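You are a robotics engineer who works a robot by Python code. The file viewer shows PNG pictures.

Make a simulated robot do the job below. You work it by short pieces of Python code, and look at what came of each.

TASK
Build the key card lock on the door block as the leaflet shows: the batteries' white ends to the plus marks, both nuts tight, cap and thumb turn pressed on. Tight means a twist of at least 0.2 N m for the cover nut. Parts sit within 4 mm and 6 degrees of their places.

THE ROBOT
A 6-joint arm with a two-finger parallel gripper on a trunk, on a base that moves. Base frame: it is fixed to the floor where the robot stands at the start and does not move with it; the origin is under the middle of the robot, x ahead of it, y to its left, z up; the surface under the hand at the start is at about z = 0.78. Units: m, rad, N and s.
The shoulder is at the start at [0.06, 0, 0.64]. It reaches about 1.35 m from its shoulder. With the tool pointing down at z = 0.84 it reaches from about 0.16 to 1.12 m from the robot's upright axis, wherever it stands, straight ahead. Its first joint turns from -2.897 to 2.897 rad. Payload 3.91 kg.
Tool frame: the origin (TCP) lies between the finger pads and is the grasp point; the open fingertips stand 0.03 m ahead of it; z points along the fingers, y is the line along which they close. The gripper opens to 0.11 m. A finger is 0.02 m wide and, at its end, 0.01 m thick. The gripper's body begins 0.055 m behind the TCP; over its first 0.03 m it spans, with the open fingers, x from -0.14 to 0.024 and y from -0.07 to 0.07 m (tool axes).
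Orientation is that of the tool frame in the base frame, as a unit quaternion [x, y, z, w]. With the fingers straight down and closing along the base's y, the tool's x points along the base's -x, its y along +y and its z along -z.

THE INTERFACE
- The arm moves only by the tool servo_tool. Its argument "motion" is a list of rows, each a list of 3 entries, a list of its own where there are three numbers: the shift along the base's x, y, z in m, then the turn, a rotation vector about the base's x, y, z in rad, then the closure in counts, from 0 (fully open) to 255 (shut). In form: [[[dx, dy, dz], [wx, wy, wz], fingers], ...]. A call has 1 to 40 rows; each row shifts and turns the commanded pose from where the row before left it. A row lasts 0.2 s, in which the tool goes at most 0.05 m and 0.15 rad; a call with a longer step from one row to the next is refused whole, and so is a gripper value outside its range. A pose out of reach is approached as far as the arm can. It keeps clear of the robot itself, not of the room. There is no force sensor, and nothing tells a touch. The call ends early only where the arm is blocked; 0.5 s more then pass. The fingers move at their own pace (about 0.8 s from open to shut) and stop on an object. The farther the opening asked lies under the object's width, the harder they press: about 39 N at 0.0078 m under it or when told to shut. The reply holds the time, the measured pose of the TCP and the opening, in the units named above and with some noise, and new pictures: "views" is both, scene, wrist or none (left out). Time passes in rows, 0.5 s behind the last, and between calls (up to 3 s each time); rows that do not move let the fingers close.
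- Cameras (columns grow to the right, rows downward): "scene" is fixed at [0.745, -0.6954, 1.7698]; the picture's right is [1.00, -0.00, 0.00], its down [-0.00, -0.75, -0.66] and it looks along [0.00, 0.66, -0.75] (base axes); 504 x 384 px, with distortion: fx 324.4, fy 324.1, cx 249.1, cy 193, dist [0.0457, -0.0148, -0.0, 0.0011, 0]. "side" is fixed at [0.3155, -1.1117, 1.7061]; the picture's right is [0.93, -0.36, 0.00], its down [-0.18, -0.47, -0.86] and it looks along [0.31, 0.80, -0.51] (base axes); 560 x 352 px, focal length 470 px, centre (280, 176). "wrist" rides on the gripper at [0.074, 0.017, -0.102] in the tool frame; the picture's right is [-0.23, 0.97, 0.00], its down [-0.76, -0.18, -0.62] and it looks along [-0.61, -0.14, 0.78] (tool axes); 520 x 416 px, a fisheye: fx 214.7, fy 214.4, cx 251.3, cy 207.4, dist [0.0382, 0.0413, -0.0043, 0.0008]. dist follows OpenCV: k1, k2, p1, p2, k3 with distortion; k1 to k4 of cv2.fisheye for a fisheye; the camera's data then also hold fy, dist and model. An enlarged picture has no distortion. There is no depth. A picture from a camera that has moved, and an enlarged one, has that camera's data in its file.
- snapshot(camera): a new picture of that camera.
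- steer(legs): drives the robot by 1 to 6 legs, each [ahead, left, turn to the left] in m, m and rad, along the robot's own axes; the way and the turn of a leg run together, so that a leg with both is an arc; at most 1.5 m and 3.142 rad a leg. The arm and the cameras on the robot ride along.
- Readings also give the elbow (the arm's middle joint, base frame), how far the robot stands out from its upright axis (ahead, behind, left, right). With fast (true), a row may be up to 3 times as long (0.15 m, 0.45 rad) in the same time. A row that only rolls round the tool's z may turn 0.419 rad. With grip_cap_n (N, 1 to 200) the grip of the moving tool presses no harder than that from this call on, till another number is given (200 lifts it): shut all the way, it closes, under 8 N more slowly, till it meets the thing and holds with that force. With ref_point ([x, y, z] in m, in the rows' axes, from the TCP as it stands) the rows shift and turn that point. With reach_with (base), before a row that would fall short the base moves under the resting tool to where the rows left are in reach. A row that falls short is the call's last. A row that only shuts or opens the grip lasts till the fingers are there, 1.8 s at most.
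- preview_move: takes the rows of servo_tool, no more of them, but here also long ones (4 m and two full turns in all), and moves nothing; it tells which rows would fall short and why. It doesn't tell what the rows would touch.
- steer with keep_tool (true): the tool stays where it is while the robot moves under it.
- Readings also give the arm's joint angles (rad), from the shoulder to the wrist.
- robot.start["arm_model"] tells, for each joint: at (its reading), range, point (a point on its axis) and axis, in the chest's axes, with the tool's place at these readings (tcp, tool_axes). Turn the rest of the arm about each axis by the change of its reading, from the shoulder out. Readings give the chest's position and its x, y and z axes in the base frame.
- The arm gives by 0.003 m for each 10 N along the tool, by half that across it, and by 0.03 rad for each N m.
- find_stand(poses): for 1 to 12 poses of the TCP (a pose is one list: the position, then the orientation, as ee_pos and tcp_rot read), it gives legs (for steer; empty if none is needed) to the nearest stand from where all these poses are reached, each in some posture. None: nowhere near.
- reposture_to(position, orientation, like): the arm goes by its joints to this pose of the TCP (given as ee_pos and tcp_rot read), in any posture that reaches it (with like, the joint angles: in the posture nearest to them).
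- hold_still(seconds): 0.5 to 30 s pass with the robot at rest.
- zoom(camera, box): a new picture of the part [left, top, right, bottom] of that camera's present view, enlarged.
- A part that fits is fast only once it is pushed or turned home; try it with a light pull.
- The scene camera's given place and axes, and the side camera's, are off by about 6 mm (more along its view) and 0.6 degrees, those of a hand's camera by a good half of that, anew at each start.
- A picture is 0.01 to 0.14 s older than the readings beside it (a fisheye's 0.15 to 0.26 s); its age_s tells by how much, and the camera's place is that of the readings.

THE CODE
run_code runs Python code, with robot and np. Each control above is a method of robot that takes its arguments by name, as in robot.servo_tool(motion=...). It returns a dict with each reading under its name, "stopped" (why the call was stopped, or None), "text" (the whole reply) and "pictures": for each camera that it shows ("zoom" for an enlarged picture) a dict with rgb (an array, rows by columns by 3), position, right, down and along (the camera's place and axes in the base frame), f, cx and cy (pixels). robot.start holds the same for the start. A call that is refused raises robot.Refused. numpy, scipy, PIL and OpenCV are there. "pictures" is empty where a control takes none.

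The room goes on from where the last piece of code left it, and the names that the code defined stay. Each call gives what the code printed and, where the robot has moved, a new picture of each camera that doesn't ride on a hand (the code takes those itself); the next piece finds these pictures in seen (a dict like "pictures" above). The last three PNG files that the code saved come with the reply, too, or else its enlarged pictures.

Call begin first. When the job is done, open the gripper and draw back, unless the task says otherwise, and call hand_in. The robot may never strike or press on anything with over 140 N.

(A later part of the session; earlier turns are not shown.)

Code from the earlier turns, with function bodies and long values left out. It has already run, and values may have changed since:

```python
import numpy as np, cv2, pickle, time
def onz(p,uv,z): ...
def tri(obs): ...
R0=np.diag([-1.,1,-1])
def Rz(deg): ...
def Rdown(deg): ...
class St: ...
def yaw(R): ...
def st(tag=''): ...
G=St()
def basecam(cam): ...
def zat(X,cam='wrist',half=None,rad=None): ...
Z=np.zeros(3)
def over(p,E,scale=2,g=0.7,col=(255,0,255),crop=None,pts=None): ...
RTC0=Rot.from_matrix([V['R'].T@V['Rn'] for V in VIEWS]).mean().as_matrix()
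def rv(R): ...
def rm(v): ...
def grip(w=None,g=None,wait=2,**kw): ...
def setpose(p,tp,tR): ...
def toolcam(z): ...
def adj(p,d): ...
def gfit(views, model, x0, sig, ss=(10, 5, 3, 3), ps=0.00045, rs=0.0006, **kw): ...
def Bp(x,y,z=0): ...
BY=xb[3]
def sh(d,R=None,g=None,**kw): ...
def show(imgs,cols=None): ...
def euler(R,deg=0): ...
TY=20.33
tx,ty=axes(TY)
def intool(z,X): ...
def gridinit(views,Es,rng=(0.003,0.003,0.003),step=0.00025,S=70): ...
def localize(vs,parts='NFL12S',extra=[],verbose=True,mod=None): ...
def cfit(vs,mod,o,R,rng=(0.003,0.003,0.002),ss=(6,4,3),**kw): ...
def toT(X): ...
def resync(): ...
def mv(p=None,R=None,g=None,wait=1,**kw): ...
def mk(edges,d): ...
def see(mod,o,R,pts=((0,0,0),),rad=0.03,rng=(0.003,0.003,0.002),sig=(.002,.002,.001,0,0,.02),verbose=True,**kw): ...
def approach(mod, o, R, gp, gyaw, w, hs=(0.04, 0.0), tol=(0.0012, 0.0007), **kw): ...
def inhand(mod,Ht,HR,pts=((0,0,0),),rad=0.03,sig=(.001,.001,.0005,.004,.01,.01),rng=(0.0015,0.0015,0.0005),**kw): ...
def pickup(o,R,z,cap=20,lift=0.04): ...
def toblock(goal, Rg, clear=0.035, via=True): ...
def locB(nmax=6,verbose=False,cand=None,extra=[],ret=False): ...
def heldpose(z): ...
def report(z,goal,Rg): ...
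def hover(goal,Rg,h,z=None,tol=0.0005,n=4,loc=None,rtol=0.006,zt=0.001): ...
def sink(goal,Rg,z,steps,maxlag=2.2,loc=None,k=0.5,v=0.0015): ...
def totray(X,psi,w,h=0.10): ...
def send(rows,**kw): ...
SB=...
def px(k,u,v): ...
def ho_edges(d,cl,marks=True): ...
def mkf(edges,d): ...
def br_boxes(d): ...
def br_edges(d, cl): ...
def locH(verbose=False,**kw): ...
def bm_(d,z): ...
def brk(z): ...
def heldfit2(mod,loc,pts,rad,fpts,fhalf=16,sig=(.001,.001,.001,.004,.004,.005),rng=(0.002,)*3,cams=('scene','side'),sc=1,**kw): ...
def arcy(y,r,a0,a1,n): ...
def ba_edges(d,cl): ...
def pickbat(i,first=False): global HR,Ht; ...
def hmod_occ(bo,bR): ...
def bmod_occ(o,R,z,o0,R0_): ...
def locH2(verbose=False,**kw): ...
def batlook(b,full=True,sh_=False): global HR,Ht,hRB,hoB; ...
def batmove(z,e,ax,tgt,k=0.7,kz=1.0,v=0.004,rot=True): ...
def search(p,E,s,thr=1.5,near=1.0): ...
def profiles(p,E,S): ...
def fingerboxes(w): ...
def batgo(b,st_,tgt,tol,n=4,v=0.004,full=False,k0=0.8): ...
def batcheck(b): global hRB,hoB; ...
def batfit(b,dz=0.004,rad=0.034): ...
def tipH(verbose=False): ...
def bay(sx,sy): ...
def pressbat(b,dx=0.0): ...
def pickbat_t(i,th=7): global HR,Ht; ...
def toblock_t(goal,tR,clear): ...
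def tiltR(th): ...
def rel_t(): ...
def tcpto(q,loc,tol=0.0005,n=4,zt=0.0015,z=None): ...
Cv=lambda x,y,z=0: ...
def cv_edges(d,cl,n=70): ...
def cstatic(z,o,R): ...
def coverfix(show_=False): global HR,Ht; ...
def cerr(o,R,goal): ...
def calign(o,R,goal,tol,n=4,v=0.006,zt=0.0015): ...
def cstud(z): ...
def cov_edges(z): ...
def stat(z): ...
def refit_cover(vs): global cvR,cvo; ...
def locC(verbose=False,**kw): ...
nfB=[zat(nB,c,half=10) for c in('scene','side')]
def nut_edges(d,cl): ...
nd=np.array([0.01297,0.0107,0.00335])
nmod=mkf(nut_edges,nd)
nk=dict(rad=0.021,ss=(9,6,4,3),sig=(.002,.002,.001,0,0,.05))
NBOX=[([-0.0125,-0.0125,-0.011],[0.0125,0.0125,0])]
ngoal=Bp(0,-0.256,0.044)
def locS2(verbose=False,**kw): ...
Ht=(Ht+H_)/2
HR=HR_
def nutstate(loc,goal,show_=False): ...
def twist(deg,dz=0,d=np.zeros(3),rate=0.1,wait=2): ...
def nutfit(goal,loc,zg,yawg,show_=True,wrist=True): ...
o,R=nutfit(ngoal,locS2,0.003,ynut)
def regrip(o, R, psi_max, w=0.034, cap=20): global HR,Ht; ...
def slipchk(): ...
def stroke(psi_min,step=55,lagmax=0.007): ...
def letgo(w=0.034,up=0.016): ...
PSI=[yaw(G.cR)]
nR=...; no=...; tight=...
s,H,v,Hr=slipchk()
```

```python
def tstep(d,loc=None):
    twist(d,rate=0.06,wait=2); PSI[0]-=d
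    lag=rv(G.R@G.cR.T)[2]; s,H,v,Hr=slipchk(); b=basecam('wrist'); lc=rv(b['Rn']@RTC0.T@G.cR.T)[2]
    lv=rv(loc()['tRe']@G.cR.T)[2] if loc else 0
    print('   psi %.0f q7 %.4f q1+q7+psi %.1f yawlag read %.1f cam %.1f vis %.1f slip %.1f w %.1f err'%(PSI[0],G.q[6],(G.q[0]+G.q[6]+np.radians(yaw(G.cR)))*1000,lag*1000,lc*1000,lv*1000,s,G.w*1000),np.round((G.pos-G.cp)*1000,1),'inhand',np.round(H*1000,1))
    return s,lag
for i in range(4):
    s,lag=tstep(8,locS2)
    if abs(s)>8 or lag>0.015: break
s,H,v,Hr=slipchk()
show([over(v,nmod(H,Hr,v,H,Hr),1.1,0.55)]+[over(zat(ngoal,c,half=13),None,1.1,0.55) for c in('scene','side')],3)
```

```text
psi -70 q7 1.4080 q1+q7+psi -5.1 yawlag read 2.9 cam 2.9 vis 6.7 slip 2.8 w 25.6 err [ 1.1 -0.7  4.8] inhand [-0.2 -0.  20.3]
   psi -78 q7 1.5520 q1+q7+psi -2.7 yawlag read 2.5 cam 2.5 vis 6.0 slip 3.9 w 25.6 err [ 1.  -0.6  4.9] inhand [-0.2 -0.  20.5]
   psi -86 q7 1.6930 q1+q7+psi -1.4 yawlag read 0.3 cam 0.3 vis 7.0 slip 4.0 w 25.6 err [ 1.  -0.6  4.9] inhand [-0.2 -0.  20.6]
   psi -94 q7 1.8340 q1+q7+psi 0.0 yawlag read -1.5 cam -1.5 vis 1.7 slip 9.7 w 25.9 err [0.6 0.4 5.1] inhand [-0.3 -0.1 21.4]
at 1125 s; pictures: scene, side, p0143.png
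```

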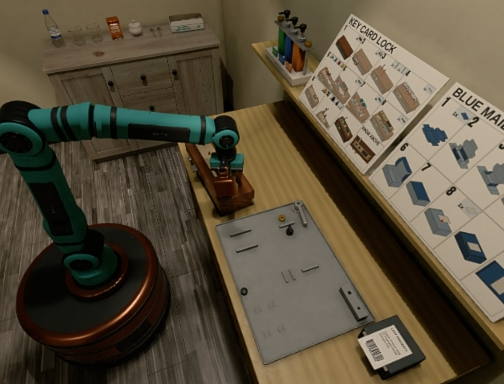

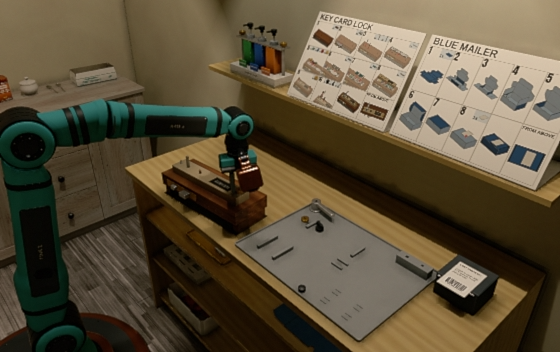

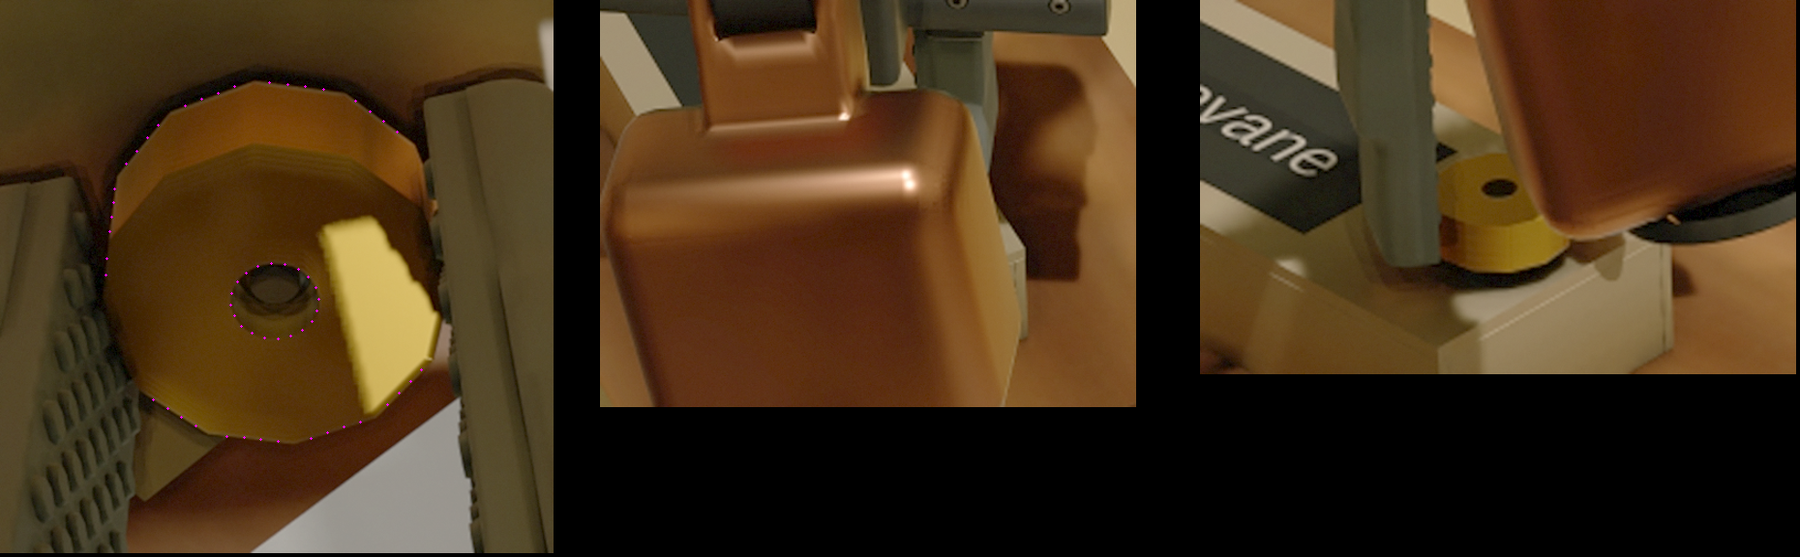

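```python
def yawvis(cand,ref=None):
    pts=[]
    if ref is None:
        z=locB(cand=cand,nmax=8); return dict(boxes=None,vs=G.lv,z=z)
def edge_angle_views(pts): return [zat(Bp(*q),half=h) for q,h in pts]
def springback(pts,w=0.034):
    # rotation of the hand between loaded and released, from the same fixed edges
    v1=edge_angle_views(pts); v1,_=localize(v1,mod=stat,verbose=True); r1=rv(G.R@G.cR.T)[2]; q1=G.q.copy()
    grip(w,wait=3); r2=rv(G.R@G.cR.T)[2]
    v2=[setpose(v,v1[0]['tp'],v1[0]['tRe']) for v in edge_angle_views(pts)]
    out=[]
    for V in (v1,v2):
        t=-gridinit(V,[stat(z) for z in V],rng=(0.002,0.002,0.001)); V=[adj(z,t) for z in V]; E=[stat(z) for z in V]
        _,info=gfit(V,lambda x,k:E[k],[0.],[1.],ss=(8,6,4,3),ps=0.001,rs=0.004); out.append(info['views'][0]); print('    inl',info['inl'],info['n'],'med %.2f'%info['med'])
    d=rv(out[0]['tRe']@out[1]['tRe'].T)[2]
    print('  spring-back: vision %.1f mrad (%.2f N m), readings %.1f, q7 %.1f'%(d*1000,d/0.03,(r1-r2)*1000,(G.q[6]-q1[6])*1000)); return d
PT2=[((0.02,-0.215,0.029),30),((-0.02,-0.215,0.029),30),((0,-0.18,0.029),34),((0.085,-0.22,0),30),((-0.06,-0.22,0),30),((0.085,-0.17,0),30)]
s,H,v,Hr=slipchk(); ynut=PSI[0]+s
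d=springback(PT2)
sh([0,0,0.016],v=0.008,wait=1)
no2,nR2,vs=see(nmod,ngoal,Rz(ynut),**nk); print('nut yaw',euler(nR2)[2],ynut)
```

```text
loc 249/288 med 0.23 corr [ 0.63 -0.68  0.57  1.29 -2.01  2.91] tool in B [  -0.05 -256.22   65.8 ] [   0.17    0.21 -120.63]
    inl 269 289 med 0.17
    inl 267 291 med 0.16
  spring-back: vision 6.9 mrad (0.23 N m), readings 1.5, q7 2.0
  fit 73/74/76 med 0.38  shift mm [-0.12 -0.11 -0.26] rot deg [ 0.    0.   -0.77] sd [0.03 0.08 0.15]
nut yaw -85.09 -84.32357620365687
at 1128 s; pictures: scene, side, 3262_zoom.png, 3263_zoom.png, 3265_zoom.png
```

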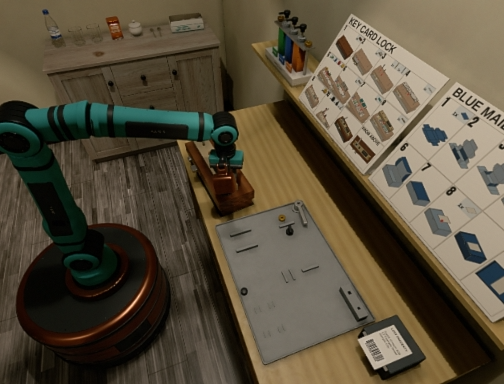

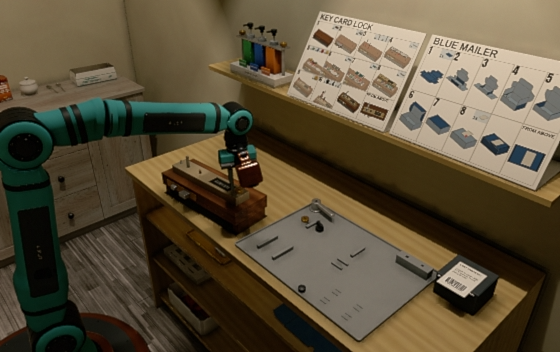

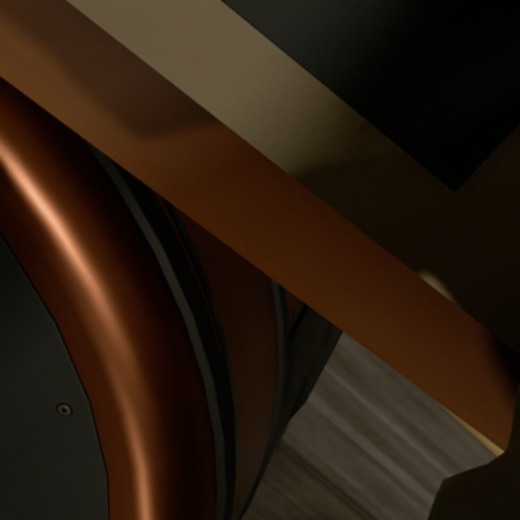

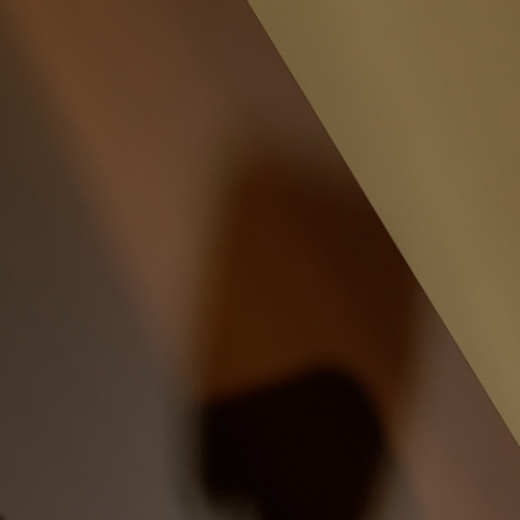

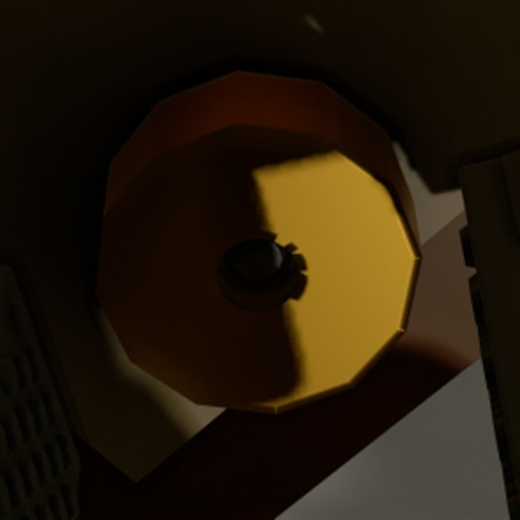

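```python
regrip(no2,nR2,-20,cap=39); y0=PSI[0]; print(G.w)
for i in range(6):
    s,lag=tstep(7,locS2); print('      nut turned by %.1f'%(y0-PSI[0]-s))
    if abs(s)>8 or y0-PSI[0]-s>28: break
s,H,v,Hr=slipchk(); ynut=PSI[0]+s
show([over(v,nmod(H,Hr,v,H,Hr),1.1,0.55)]+[over(zat(ngoal,c,half=13),None,1.1,0.55) for c in('scene','side')],3)
d=springback(PT2)
```

```text
regrip err [ 0.33 -0.09  0.09] yaw -0.5 psi -24.3 q7 0.63
0.0249
   psi -31 q7 0.7350 q1+q7+psi -3.2 yawlag read 3.4 cam 3.4 vis 9.9 slip 1.5 w 24.9 err [ 0.5 -1.4  5.8] inhand [-0.4 -0.1 20.4]
      nut turned by 5.5
   psi -38 q7 0.8590 q1+q7+psi -1.4 yawlag read 0.2 cam 0.2 vis 6.7 slip 1.7 w 24.9 err [ 0.5 -1.4  5.8] inhand [-0.4 -0.1 20.3]
      nut turned by 12.3
   psi -45 q7 0.9790 q1+q7+psi -3.6 yawlag read 2.1 cam 2.1 vis 6.1 slip 2.1 w 24.9 err [ 0.6 -1.4  5.8] inhand [-0.4 -0.1 20.4]
      nut turned by 18.9
   psi -52 q7 1.1000 q1+q7+psi -6.7 yawlag read 4.2 cam 4.2 vis 11.1 slip 2.4 w 25.0 err [ 0.5 -1.4  5.8] inhand [-0.3 -0.1 20.4]
      nut turned by 25.6
   psi -59 q7 1.2250 q1+q7+psi -3.9 yawlag read 6.5 cam 6.5 vis 12.4 slip 2.5 w 25.0 err [ 0.4 -1.3  5.7] inhand [-0.3 -0.1 20.4]
      nut turned by 32.5
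  loc 171/208 med 0.55 corr [ 0.15  0.14  0.71  0.45 -1.09  5.03] tool in B [  -0.36 -256.01   64.66] [  0.01   0.   -85.36]
    inl 206 207 med 0.14
    inl 209 209 med 0.16
  spring-back: vision 22.4 mrad (0.75 N m), readings 11.7, q7 5.0
at 1140 s; pictures: scene, side, p0144.png
```

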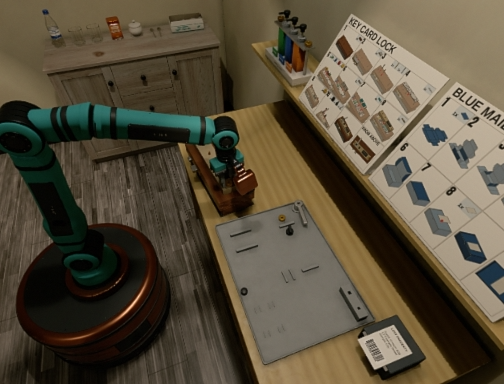

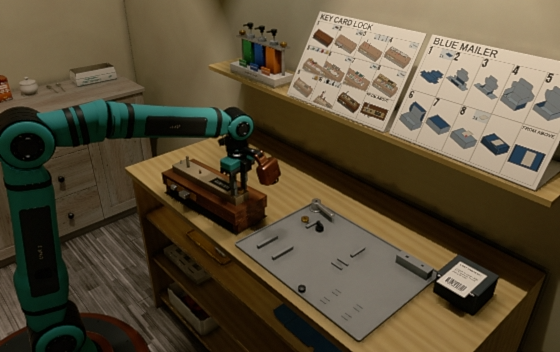

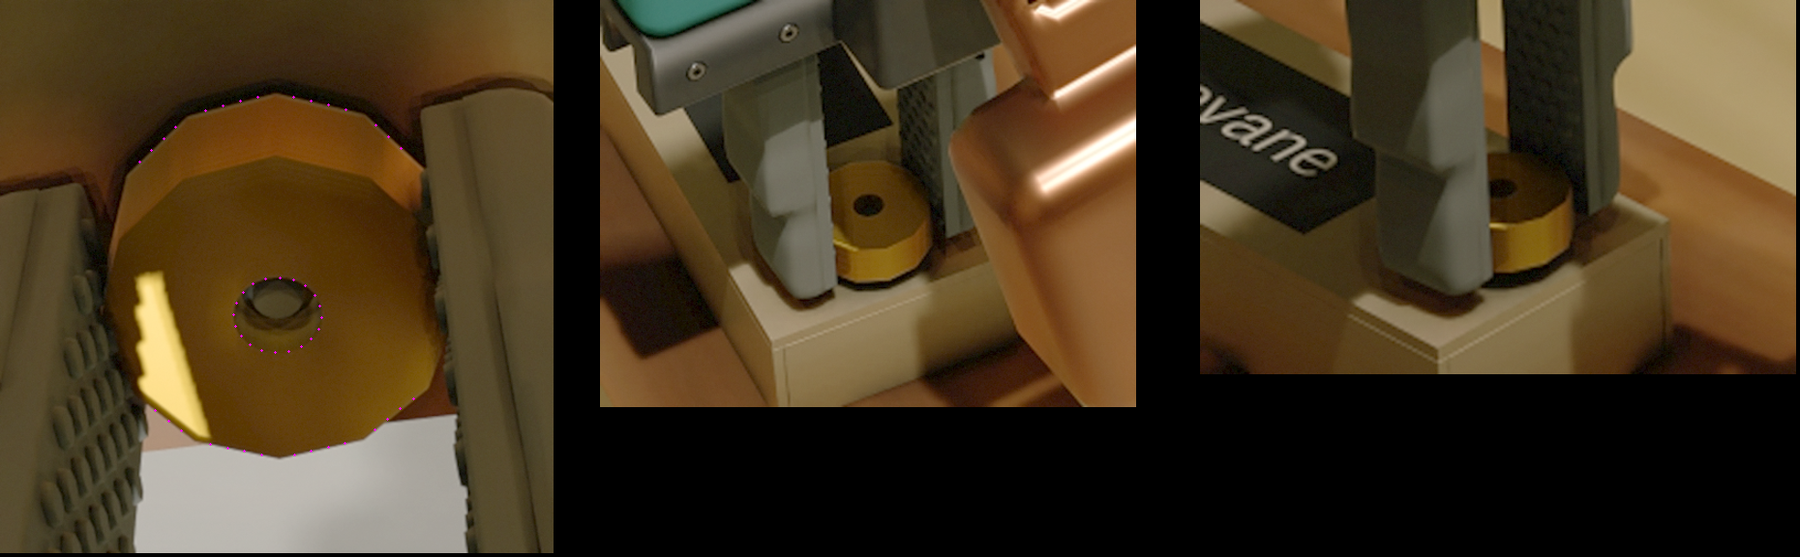

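```python
sh([0,0,0.04],v=0.01,wait=2)
nut2o,nut2R=nutfit(ngoal,locS2,0.0,ynut,show_=False)
SB.append(([-0.0135,-0.2695,0.028],[0.0135,-0.2425,0.044]))
best=[]
X,e_=tri([(nfB[0],(270/1.065,(752-557)/1.065)),(nfB[1],(299/1.065,(731-557)/1.065))]); print(X,e_)
for yw in range(0,30,5):
    o,R,info=cfit(nfB,mk(nut_edges,nd),X,Rz(yw),rng=(0.001,0.001,0.001),sig=(.001,.001,.001,0,0,.05),ss=(6,4,3),verbose=False); best.append((info['inl'],yw,o,R))
best.sort(key=lambda t:-t[0]); print([(b_[0],b_[1],euler(b_[3])[2]) for b_ in best]); noB,nRB=best[0][2:]
print(toT(noB))
totray(noB,TY-90,0.035,h=0.065); sh([0,0,0],wait=2)
v=zat(noB,rad=0.021); best=[]
for yw in range(0,30,5):
    o,R,info=cfit([v],nmod,noB,Rz(yw),rng=(0.003,0.003,0.001),sig=(.001,.001,.001,0,0,.05),ss=(10,6,4),verbose=False); best.append((info['inl'],yw,o,R))
best.sort(key=lambda t:-t[0]); print([(b_[0],b_[1],euler(b_[3])[2]) for b_ in best]); o,R=best[0][2:]
show([over(v,nmod(o,R,v,o,R),1.2),over(zat(noB,rad=0.07),None,1.2)],2)
```

```text
loc 391/431 med 0.23 corr [-0.38 -0.77 -0.12  2.61 -1.8  -0.74] tool in B [   1.88 -255.18  104.3 ] [  0.62   0.2  -86.41]
  fit 185/214/220 med 0.29  shift mm [0.01 0.17 0.11] rot deg [ 0.02 -0.11  0.11] sd [0.03 0.03 0.03]
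  nut top in B [  -0.14 -256.3    44.36] yaw mod 30: 3.3 tilt [ 0.05 -0.11]
[0.8532 0.0411 0.8001] [0.03, 0.03]
[(126, 5, np.float64(-1.38)), (124, 20, np.float64(24.42)), (123, 25, np.float64(25.42)), (122, 0, np.float64(-3.59)), (116, 15, np.float64(21.67)), (111, 10, np.float64(9.09))]
[0.1528 0.0295 0.8007]
mv: off by [-0.8 -4.2 -1.5] - resync
[(33, 25, np.float64(26.06)), (31, 0, np.float64(-3.53)), (31, 20, np.float64(25.1)), (30, 5, np.float64(-1.75)), (29, 10, np.float64(5.17)), (25, 15, np.float64(21.64))]
at 1149 s; pictures: scene, side, p0145.png
```

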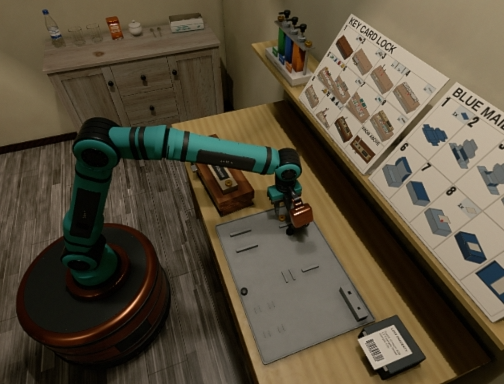

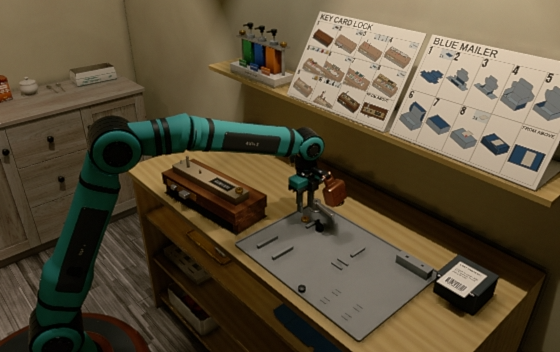

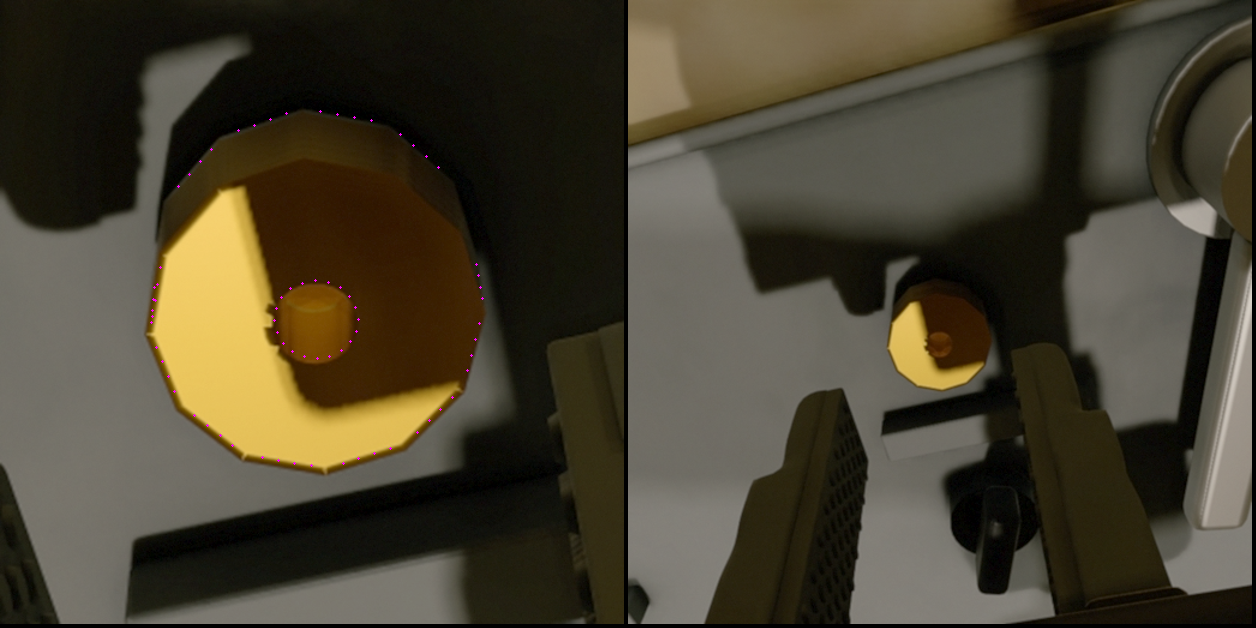

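```python
p_=onz(v,(300/1.2,515/1.2),0.7857); print('bar foot',np.round(toT(p_)*1000,1),'nut',np.round(toT(o)*1000,1))
assert toT(o)[1]-toT(p_)[1]>0.017
o,R,vs,e=approach(nmod,o,Rz(26.3),(0,0,0.020),-90,0.035,hs=(0.03,0.013,0.0),tol=(0.0007,0.0008),**nk); st()
im=[over(vs[0],nmod(o,R,vs[0],o,R),1.0)]+[over(zat(o,c,half=14),None,1.0) for c in('side',)]
Ht,HR=pickup(o,R,vs[0],cap=20,lift=0.04); Ht[1]=0
Ht,HR,ims=inhand(nmod,Ht,HR,rad=0.021,sig=(.001,.0005,.001,.004,.01,.02),ss=(7,5,3)); show(im+ims,3)
```

```text
bar foot [146.2   5.1 785.7] nut [153.   28.2 796.8]
  fit 58/66/68 med 0.24  shift mm [-0.08  0.15  0.42] rot deg [0.   0.   0.04] sd [0.03 0.08 0.16]
   grasp err (tool axes) [  1.45   1.8  -27.13] yaw -0.35
  fit 57/66/68 med 0.28  shift mm [ 0.09 -0.15 -0.38] rot deg [ 0.    0.   -0.74] sd [0.03 0.09 0.15]
   grasp err (tool axes) [ -0.7    0.61 -12.76] yaw 0.28
  fit 58/73/76 med 0.47  shift mm [ 0.01 -0.16 -0.3 ] rot deg [ 0.    0.   -0.07] sd [0.03 0.09 0.14]
   grasp err (tool axes) [-0.9  -0.86 -0.56] yaw 0.36
  fit 63/75/76 med 0.44  shift mm [-0.1   0.09  0.21] rot deg [0.   0.   0.21] sd [0.03 0.09 0.14]
   grasp err (tool axes) [-0.16 -1.87 -0.37] yaw 0.13
  fit 57/70/72 med 0.45  shift mm [-0.02 -0.1  -0.16] rot deg [ 0.    0.   -0.19] sd [0.03 0.09 0.15]
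   grasp err (tool axes) [ 0.21 -0.07  0.06] yaw 0.26
 pos [0.8542 0.0407 0.8196] err mm [0.8 1.3 2.6] yaw -64.17 roterr mrad [ 2.  1. -4.] w 0.0343 q7 1.17
gripped w 0.0256
lifted w 0.0256
  fit 31/51/55 med 0.63  shift mm [0.   0.08 0.14] rot deg [ 0.02 -0.59 -0.09] sd [0.13 0.05 0.2 ]
   in hand [-1.   -0.17 20.58] turned [ 0.02 -0.59 -0.09]
at 1157 s; pictures: scene, side, p0146.png
```

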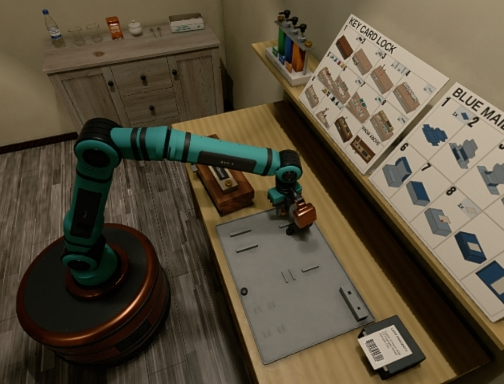

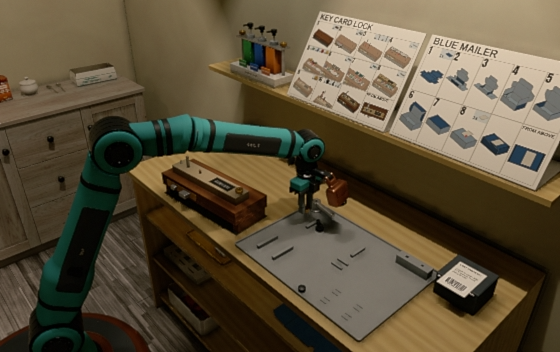

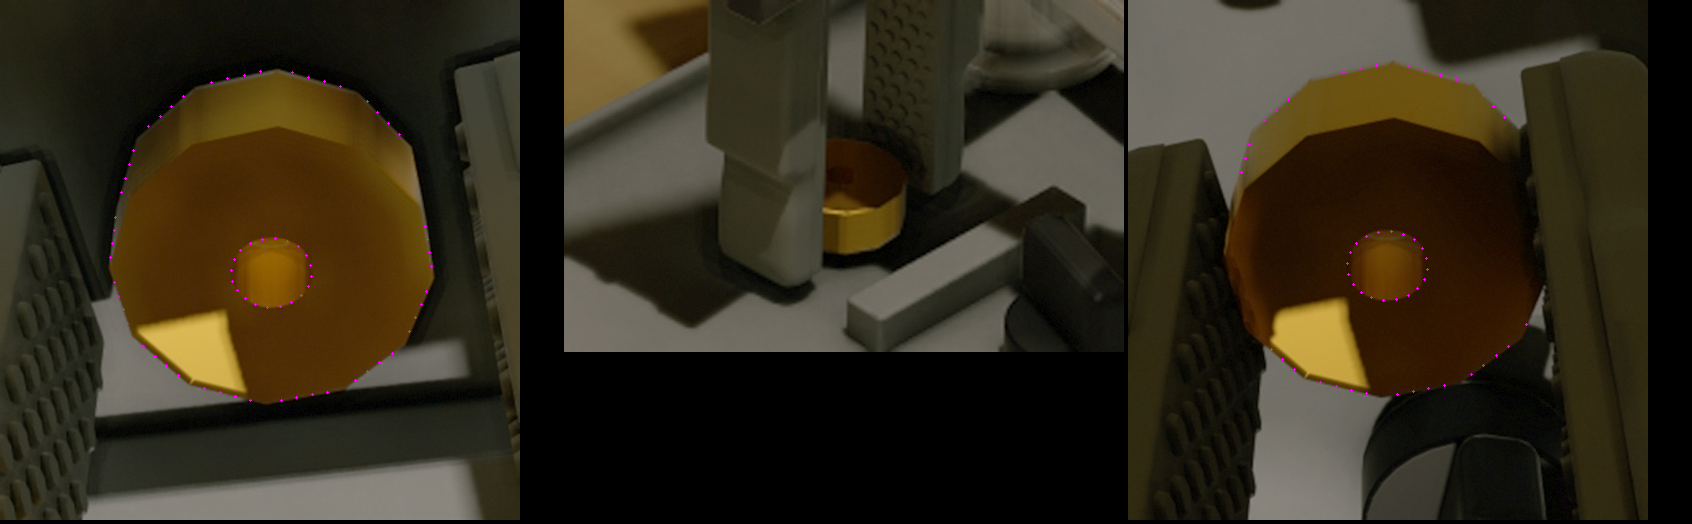

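```python
resync(); G.tR=G.cR.copy(); mv(G.pos-0.1*tx+[0,0,0.04],v=0.03)
G.heldbox=NBOX
ngoal=Bp(0,0.04,0.0443); nRg=Rz(BY+180)
toblock(ngoal,nRg,clear=0.03); st()
CS1=[((0,0.045,0.025),40),((0.085,0.082,0),30),((-0.06,0.082,0),30),((0.03,0.054,0.02),26),((-0.03,0.054,0.02),26),((0.0,0.0,0.029),34),((0.0,-0.04,0.029),36),((0.085,0.0,0),30),((-0.06,0.0,0),30),((0,0.082,0),30),((0.085,-0.05,0),30),((-0.06,-0.05,0),30)]
def locS1(verbose=False,**kw): return locB(cand=CS1,nmax=8,verbose=verbose,**kw)
z,H_,HR_,im2=heldfit2(nmod,locS1,((0,0,-0.004),),0.021,((0,0,-0.008),),fhalf=13,ss=(7,5,3))
report(z,ngoal,nRg)
show(im2+[over(v,stat(v),0.9) for v in G.lv[:8]],4)
```

```text
pos [0.525  0.3825 0.963 ] err mm [2.8 1.9 2.3] yaw 116.66 roterr mrad [ 0.  4. -4.] w 0.0256 q7 -1.35
  loc 367/397 med 0.31 corr [ 0.5  -0.62  1.89  1.24 -0.06 -0.58] tool in B [ 3.24 38.63 97.04] [ 0.17 -0.13 89.92]
  fit 110/144/206 med 0.69  shift mm [ 0.04 -0.1   0.07] rot deg [-0.27 -0.09  0.03] sd [0.03 0.06 0.08]
   in hand [-0.89 -0.17 20.76] [-0.05  0.28 -0.03]
   part-goal [ 3.41 -0.31 32.16] rot [ 0.91 -0.12 -0.26] lag 4.2
at 1169 s; pictures: scene, side, p0147.png
```

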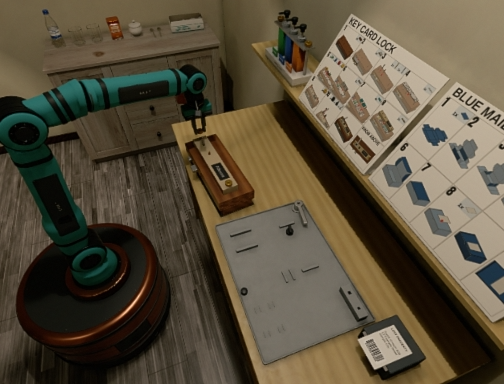

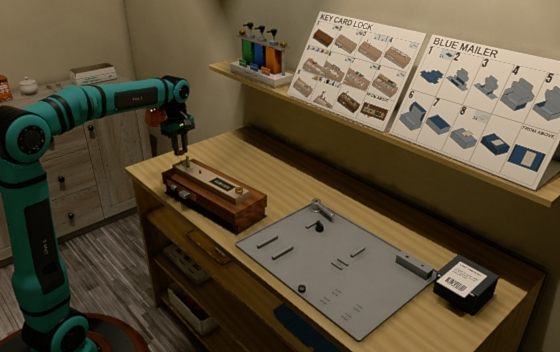

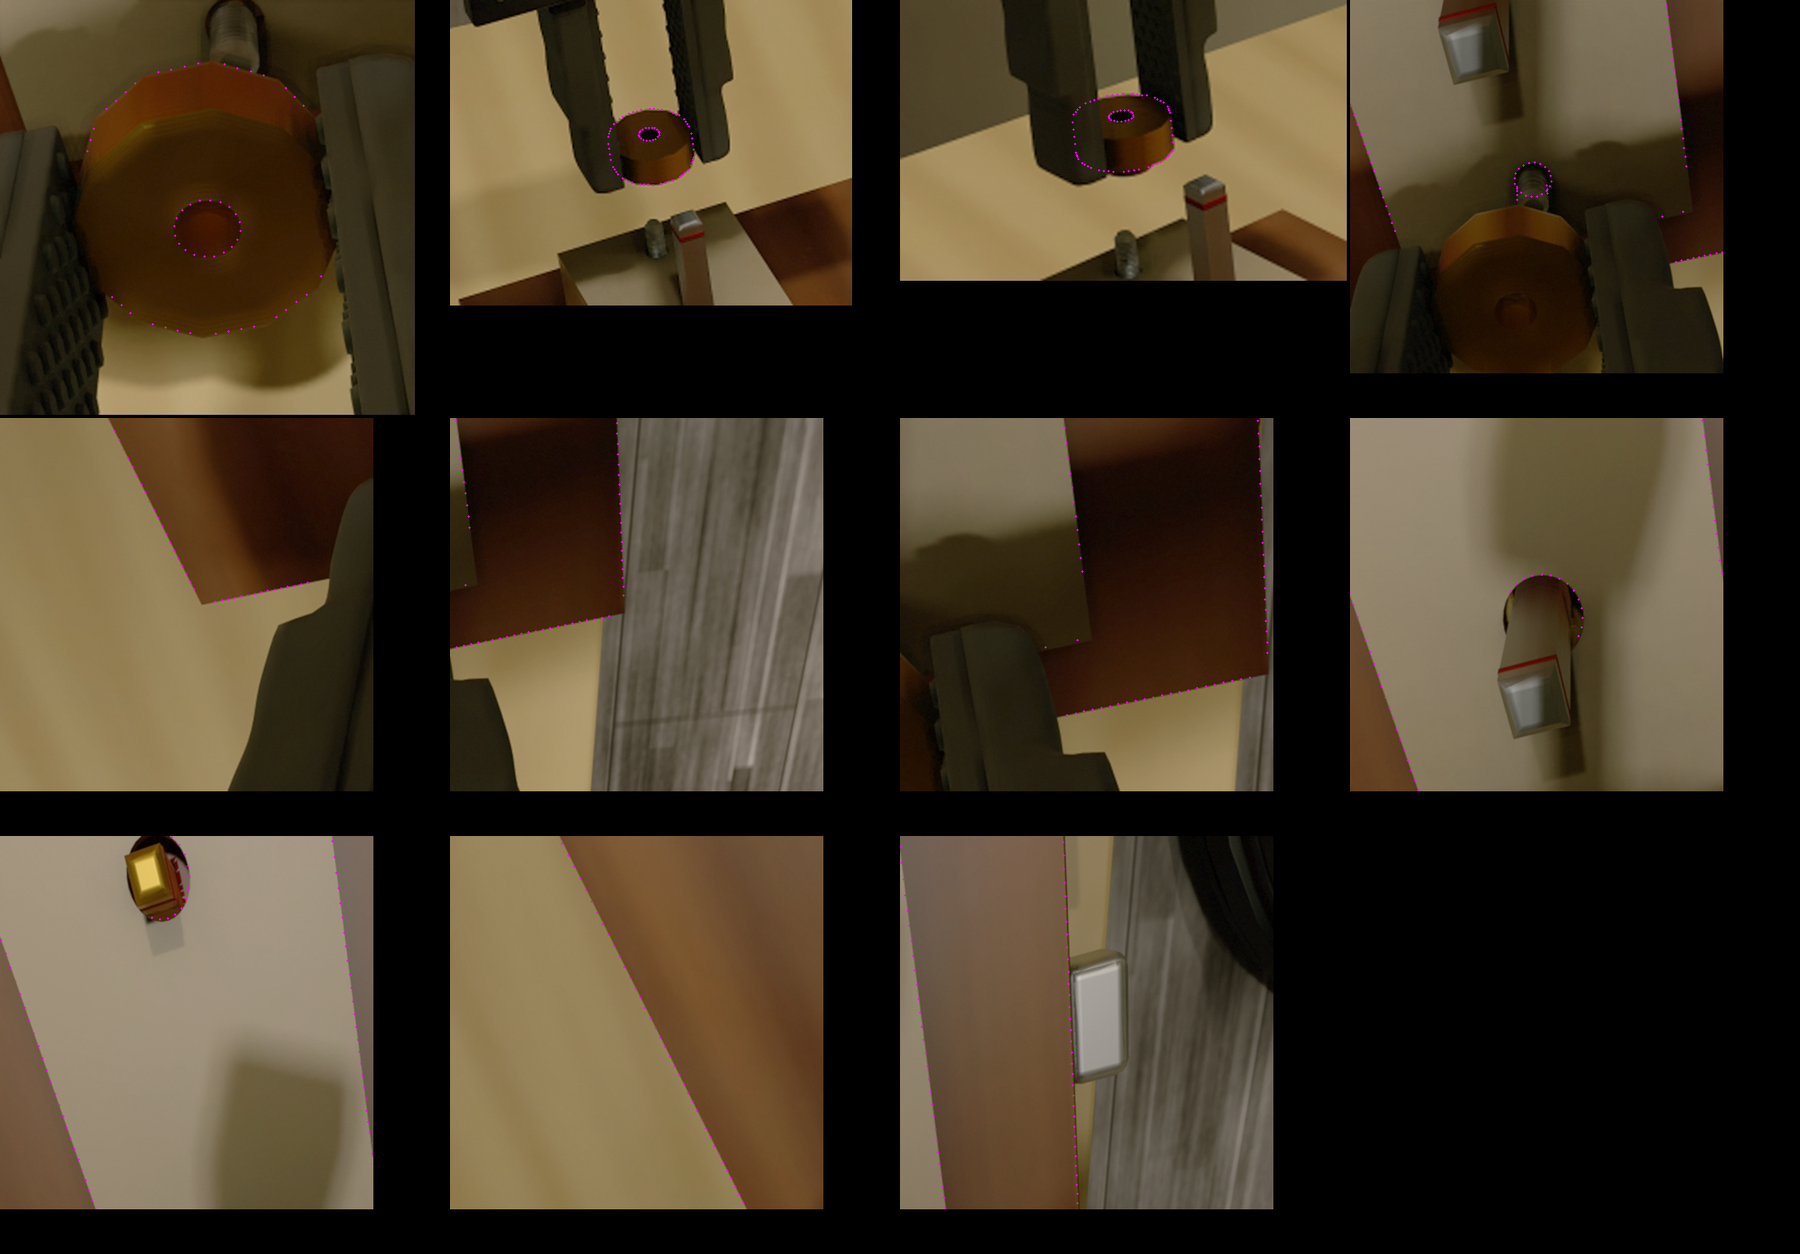

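```python
Ht=H_; HR=Rdown(0).T@Rz(90)
z=hover(ngoal,nRg,0.0147,z=z,loc=locS1,tol=0.0004,n=6,zt=0.0013,rtol=0.02)
z=sink(ngoal,nRg,z,[0.002,0.002,0.002,0.002,0.002,0.002],loc=locS1,maxlag=2.1)
z,H_,HR_,im2=heldfit2(nmod,locS1,((0,0,-0.004),),0.021,((0,0,-0.008),),fhalf=13,ss=(7,5,3)); show(im2,3)
```

```text
part-goal [ 3.4  -0.41 31.98] rot [ 0.19  0.03 -0.08] lag 4.2
   part-goal [-0.36  1.28 13.29] rot [ 0.18  0.05 -0.05] lag 2.7
   part-goal [-0.03 -0.01 14.66] rot [ 0.19  0.05 -0.06] lag 3.3
   part-goal [-0.01  0.   13.44] rot [ 0.15  0.01 -0.05] lag 4.0
   part-goal [-0.22 -0.26 10.99] rot [ 0.13  0.08 -0.07] lag 3.6
   part-goal [-0.41 -0.09  8.61] rot [ 0.22  0.02 -0.04] lag 3.2
   part-goal [-0.37 -0.09  6.37] rot [ 0.2   0.01 -0.04] lag 3.0
   part-goal [-0.01  0.1   3.81] rot [ 0.16 -0.02 -0.05] lag 2.4
   part-goal [0.05 0.32 3.24] rot [ 0.14 -0.03 -0.05] lag 3.9
  loc 184/193 med 0.26 corr [ 0.43  0.73  0.99  0.71 -0.65 -0.04] tool in B [-0.13 39.38 68.3 ] [ 0.09 -0.14 89.95]
  fit 120/141/206 med 0.41  shift mm [-0.09  0.11 -0.06] rot deg [-0.07 -0.08 -0.  ] sd [0.03 0.06 0.07]
   in hand [-0.48 -0.14 20.07] [0.04 0.09 0.  ]
at 1178 s; pictures: scene, side, p0148.png
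```

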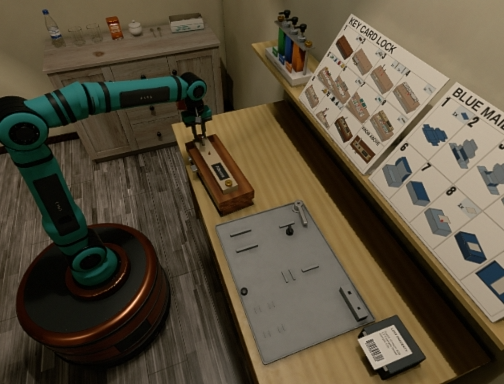

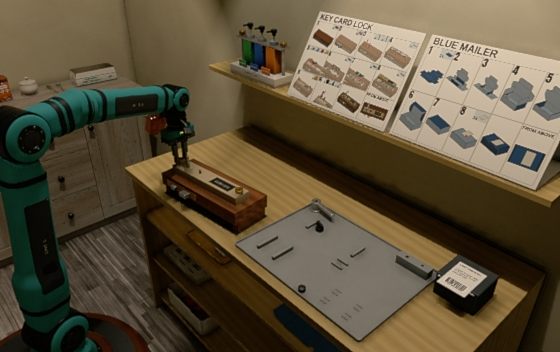

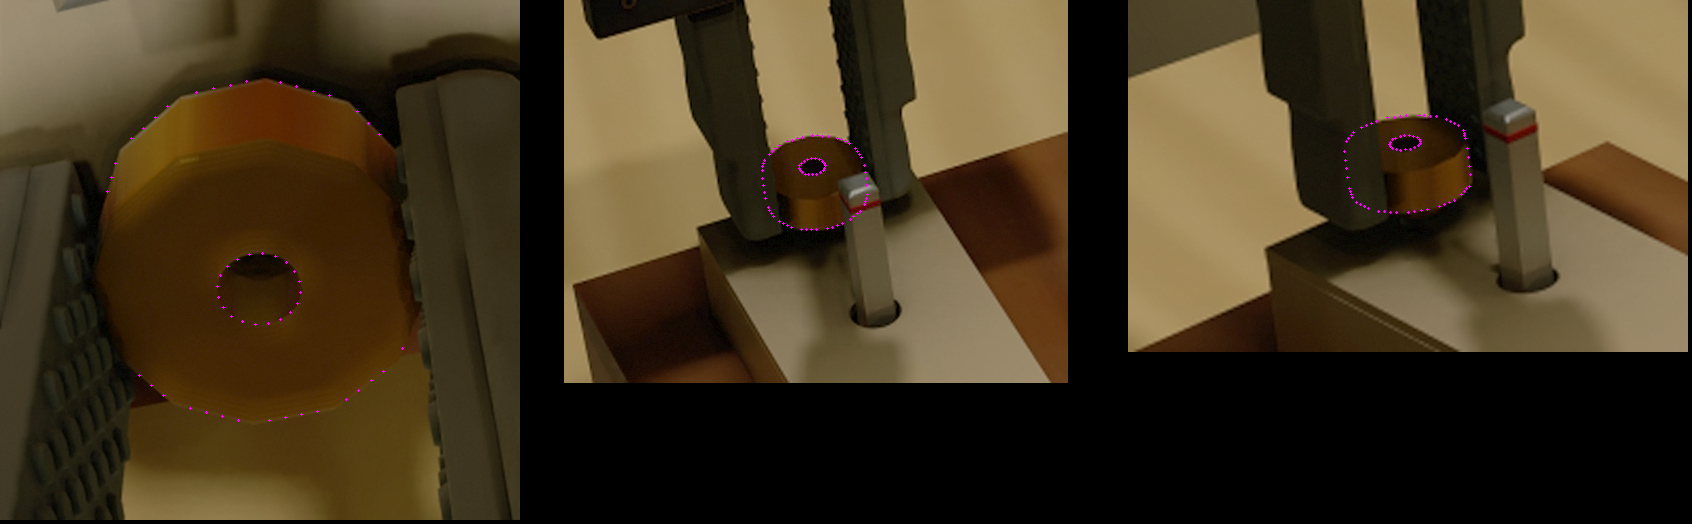

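```python
Ht=(Ht+H_)/2
def twist(deg,dz=0,d=np.zeros(3),rate=0.1,wait=2):
    n=max(1,int(np.ceil(abs(np.radians(deg))/rate))); a=-np.radians(deg)/n; Rr=rm([0,0,a])
    r=(G.cR@Ht)*[1,1,0] if G.w<0.028 else np.zeros(3); rows=[]
    for i in range(n): rows.append(((np.array(d)+[0,0,dz])/n+r-Rr@r,np.array([0,0,a]),G.g)); r=Rr@r
    rows+=[(Z,Z,G.g)]*wait
    for i in range(0,len(rows),40): send(rows[i:i+40])
    G.tp=G.cp+G.off; G.tR=G.cR.copy()
PSI=[yaw(G.cR)]
tight=stroke(-123.3,step=60,lagmax=0.01)
nR=Rz(PSI[0]); no=Bp(0,0.04,0.0477); letgo(0.032,up=0.03); G.heldbox=None
twist(-(116.7-PSI[0]),rate=0.3); PSI[0]=116.7
no,nR=nutfit(ngoal,locS1,0.0033,-123.3)
```

```text
psi 57 q7 -0.30 yawlag -7.2 slip -0.3 w 25.5 err [2.1 0.9 2.5] inhand [-0.3 -0.1 19.9]
   psi -3 q7 0.76 yawlag -11.5 slip -0.3 w 25.5 err [2.1 0.5 2.5] inhand [-0.4 -0.1 20. ]
   psi -63 q7 1.80 yawlag -11.0 slip -0.3 w 25.5 err [1.8 0.2 2.5] inhand [-0.3 -0.  19.7]
   psi -123 q7 2.85 yawlag -8.9 slip -0.1 w 25.5 err [1.4 1.2 4.3] inhand [-0.4 -0.1 19.9]
  loc 373/392 med 0.19 corr [-0.44  0.54 -0.71  1.5  -0.56 -1.32] tool in B [ 1.55 40.4  97.18] [-0.19  0.04 89.41]
  fit 176/215/224 med 0.43  shift mm [-0.    0.14 -0.17] rot deg [-0.48 -0.15 -0.24] sd [0.03 0.05 0.05]
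  nut top in B [ 0.06 40.13 47.43] yaw mod 30: 26.5 tilt [-0.28 -0.62]
at 1192 s; pictures: scene, side, p0149.png
```

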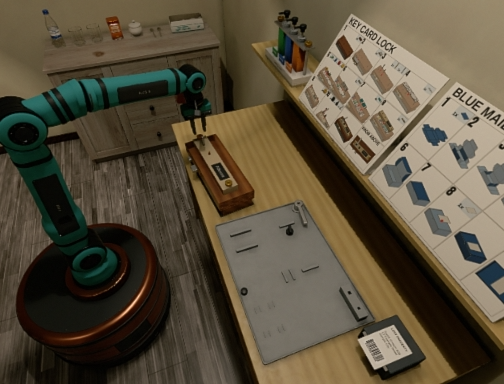

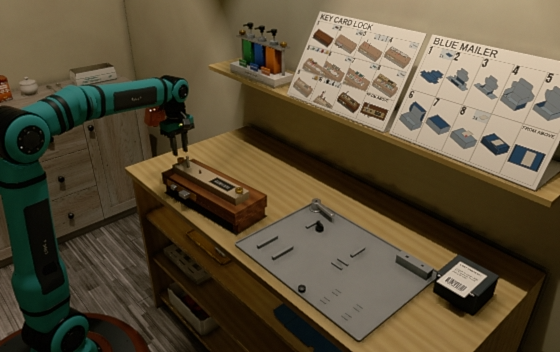

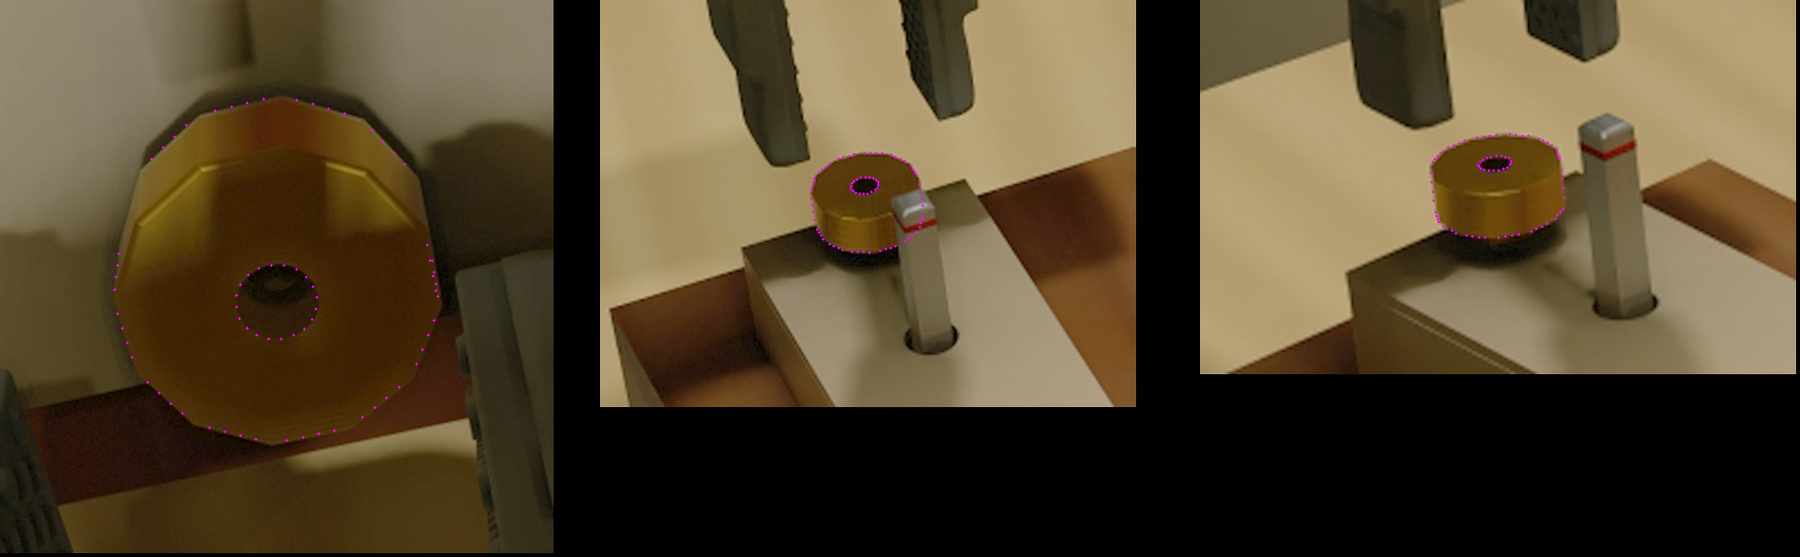

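```python
nR=Rz(np.degrees(np.arctan2(nR[1,0],nR[0,0])))
for k in range(4):
    regrip(no,nR,208,w=0.032); tight=stroke(PSI[0]-330,step=55 if k<2 else 30,lagmax=0.007)
    if tight: break
    nR=Rz(PSI[0]); no=no-[0,0,0.00092]; letgo(0.032,up=0.017)
print(tight)
s,H,v,Hr=slipchk()
show([over(v,nmod(H,Hr,v,H,Hr),1.1,0.55)]+[over(zat(ngoal,c,half=13),None,1.1,0.55) for c in('scene','side')],3)
```

```text
regrip err [ 0.02 -0.39 -0.09] yaw 0.5 psi 206.5 q7 -2.90
   psi 151 q7 -1.94 yawlag -11.1 slip -0.3 w 25.5 err [0.4 2.4 3.5] inhand [-0.  -0.1 21. ]
   psi 96 q7 -0.98 yawlag -7.9 slip -0.1 w 25.5 err [0.4 2.4 3.4] inhand [-0.  -0.1 21. ]
   psi 41 q7 -0.02 yawlag -8.6 slip -0.4 w 25.5 err [0.3 2.3 3.5] inhand [-0.1 -0.1 21.1]
   psi -14 q7 0.94 yawlag -12.3 slip -0.0 w 25.5 err [0.2 2.3 3.4] inhand [-0.1 -0.1 21.2]
   psi -69 q7 1.90 yawlag -13.5 slip -0.1 w 25.5 err [0.3 2.3 3.6] inhand [ 0.1 -0.  20.8]
   psi -124 q7 2.86 yawlag -13.3 slip -0.0 w 25.5 err [0.2 2.3 3.6] inhand [ 0.1 -0.  20.8]
  regrip err [ 0.08  0.55 -0.43] yaw -0.9 psi 207.8 q7 -2.92
   psi 153 q7 -1.96 yawlag -14.9 slip 0.0 w 25.4 err [0.2 2.3 5.5] inhand [-0.1 -0.1 20.8]
   psi 98 q7 -1.01 yawlag -15.1 slip 0.2 w 25.4 err [0.6 2.4 5.5] inhand [-0.1 -0.1 20.7]
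   psi 43 q7 -0.04 yawlag -13.0 slip 0.2 w 25.4 err [0.8 2.2 5.5] inhand [-0.2 -0.1 20.8]
   psi -12 q7 0.92 yawlag -16.1 slip 0.4 w 25.4 err [0.8 1.9 5.5] inhand [-0.2 -0.1 20.9]
   psi -67 q7 1.88 yawlag -14.3 slip 0.4 w 25.4 err [0.5 1.8 5.5] inhand [-0.1 -0.1 20.7]
   psi -122 q7 2.84 yawlag -13.3 slip 0.4 w 25.4 err [0.3 1.9 5.5] inhand [-0.1 -0.1 20.7]
  regrip err [ 0.18 -0.22  0.73] yaw -0.0 psi 207.8 q7 -2.92
   psi 178 q7 -2.40 yawlag -18.2 slip -0.4 w 25.5 err [1.8 1.2 5.6] inhand [ 0.2 -0.  21.9]
   psi 148 q7 -1.87 yawlag -18.8 slip -0.1 w 25.5 err [1.7 1.5 5.6] inhand [ 0.3 -0.  21.8]
   psi 118 q7 -1.35 yawlag -17.8 slip -0.3 w 25.5 err [1.9 1.5 5.6] inhand [ 0.3 -0.  21.7]
   psi 88 q7 -0.82 yawlag -20.2 slip -0.2 w 25.5 err [2.1 1.5 5.5] inhand [ 0.3 -0.  21.7]
   psi 58 q7 -0.30 yawlag -17.7 slip -0.1 w 25.5 err [2.3 1.4 5.5] inhand [ 0.3 -0.  21.7]
   psi 28 q7 0.22 yawlag -21.6 slip -0.1 w 25.5 err [1.4 1.2 5.7] inhand [ 0.2 -0.  21.8]
   psi -2 q7 0.74 yawlag -16.2 slip -0.2 w 25.5 err [1.3 1.  5.7] inhand [ 0.1 -0.  22. ]
   psi -32 q7 1.27 yawlag -18.8 slip -0.2 w 25.5 err [1.2 0.9 5.8] inhand [ 0.1 -0.  22. ]
   psi -62 q7 1.79 yawlag -13.3 slip 0.0 w 25.5 err [0.9 0.9 5.8] inhand [ 0.1 -0.  21.8]
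   psi -92 q7 2.32 yawlag -15.9 slip 0.2 w 25.5 err [0.8 0.9 5.8] inhand [ 0.1 -0.  21.8]
   psi -122 q7 2.84 yawlag -16.8 slip 0.3 w 25.5 err [0.8 1.  5.9] inhand [ 0.1 -0.  22. ]
  regrip err [0.66 0.13 0.66] yaw -0.0 psi 208.6 q7 -2.93
   psi 179 q7 -2.41 yawlag -14.9 slip -0.3 w 25.4 err [0.6 0.9 6.7] inhand [-0.3 -0.1 21. ]
   psi 149 q7 -1.89 yawlag -18.9 slip -0.3 w 25.4 err [0.7 0.9 6.7] inhand [-0.3 -0.1 21.1]
   psi 119 q7 -1.37 yawlag -16.1 slip -0.2 w 25.4 err [0.9 1.  6.7] inhand [-0.4 -0.1 21.3]
   psi 89 q7 -0.84 yawlag -14.5 slip -0.1 w 25.4 err [1.1 1.  6.6] inhand [-0.3 -0.  21. ]
   psi 59 q7 -0.32 yawlag -16.1 slip 0.1 w 25.4 err [1.1 0.9 6.7] inhand [-0.4 -0.1 21.3]
   psi 29 q7 0.21 yawlag -22.1 slip 0.1 w 25.4 err [1.2 0.7 6.7] inhand [-0.4 -0.  21.2]
   psi -1 q7 0.73 yawlag -18.9 slip -0.0 w 25.4 err [1.1 0.7 6.8] inhand [-0.6 -0.1 21.6]
   psi -31 q7 1.25 yawlag -17.0 slip 0.1 w 25.4 err [0.9 1.3 6.6] inhand [-0.6 -0.1 21.5]
   psi -61 q7 1.77 yawlag -9.9 slip 2.3 w 25.7 err [0.6 1.6 6.7] inhand [-0.8 -0.  21.1]
True
at 1283 s; pictures: scene, side, p0150.png
```

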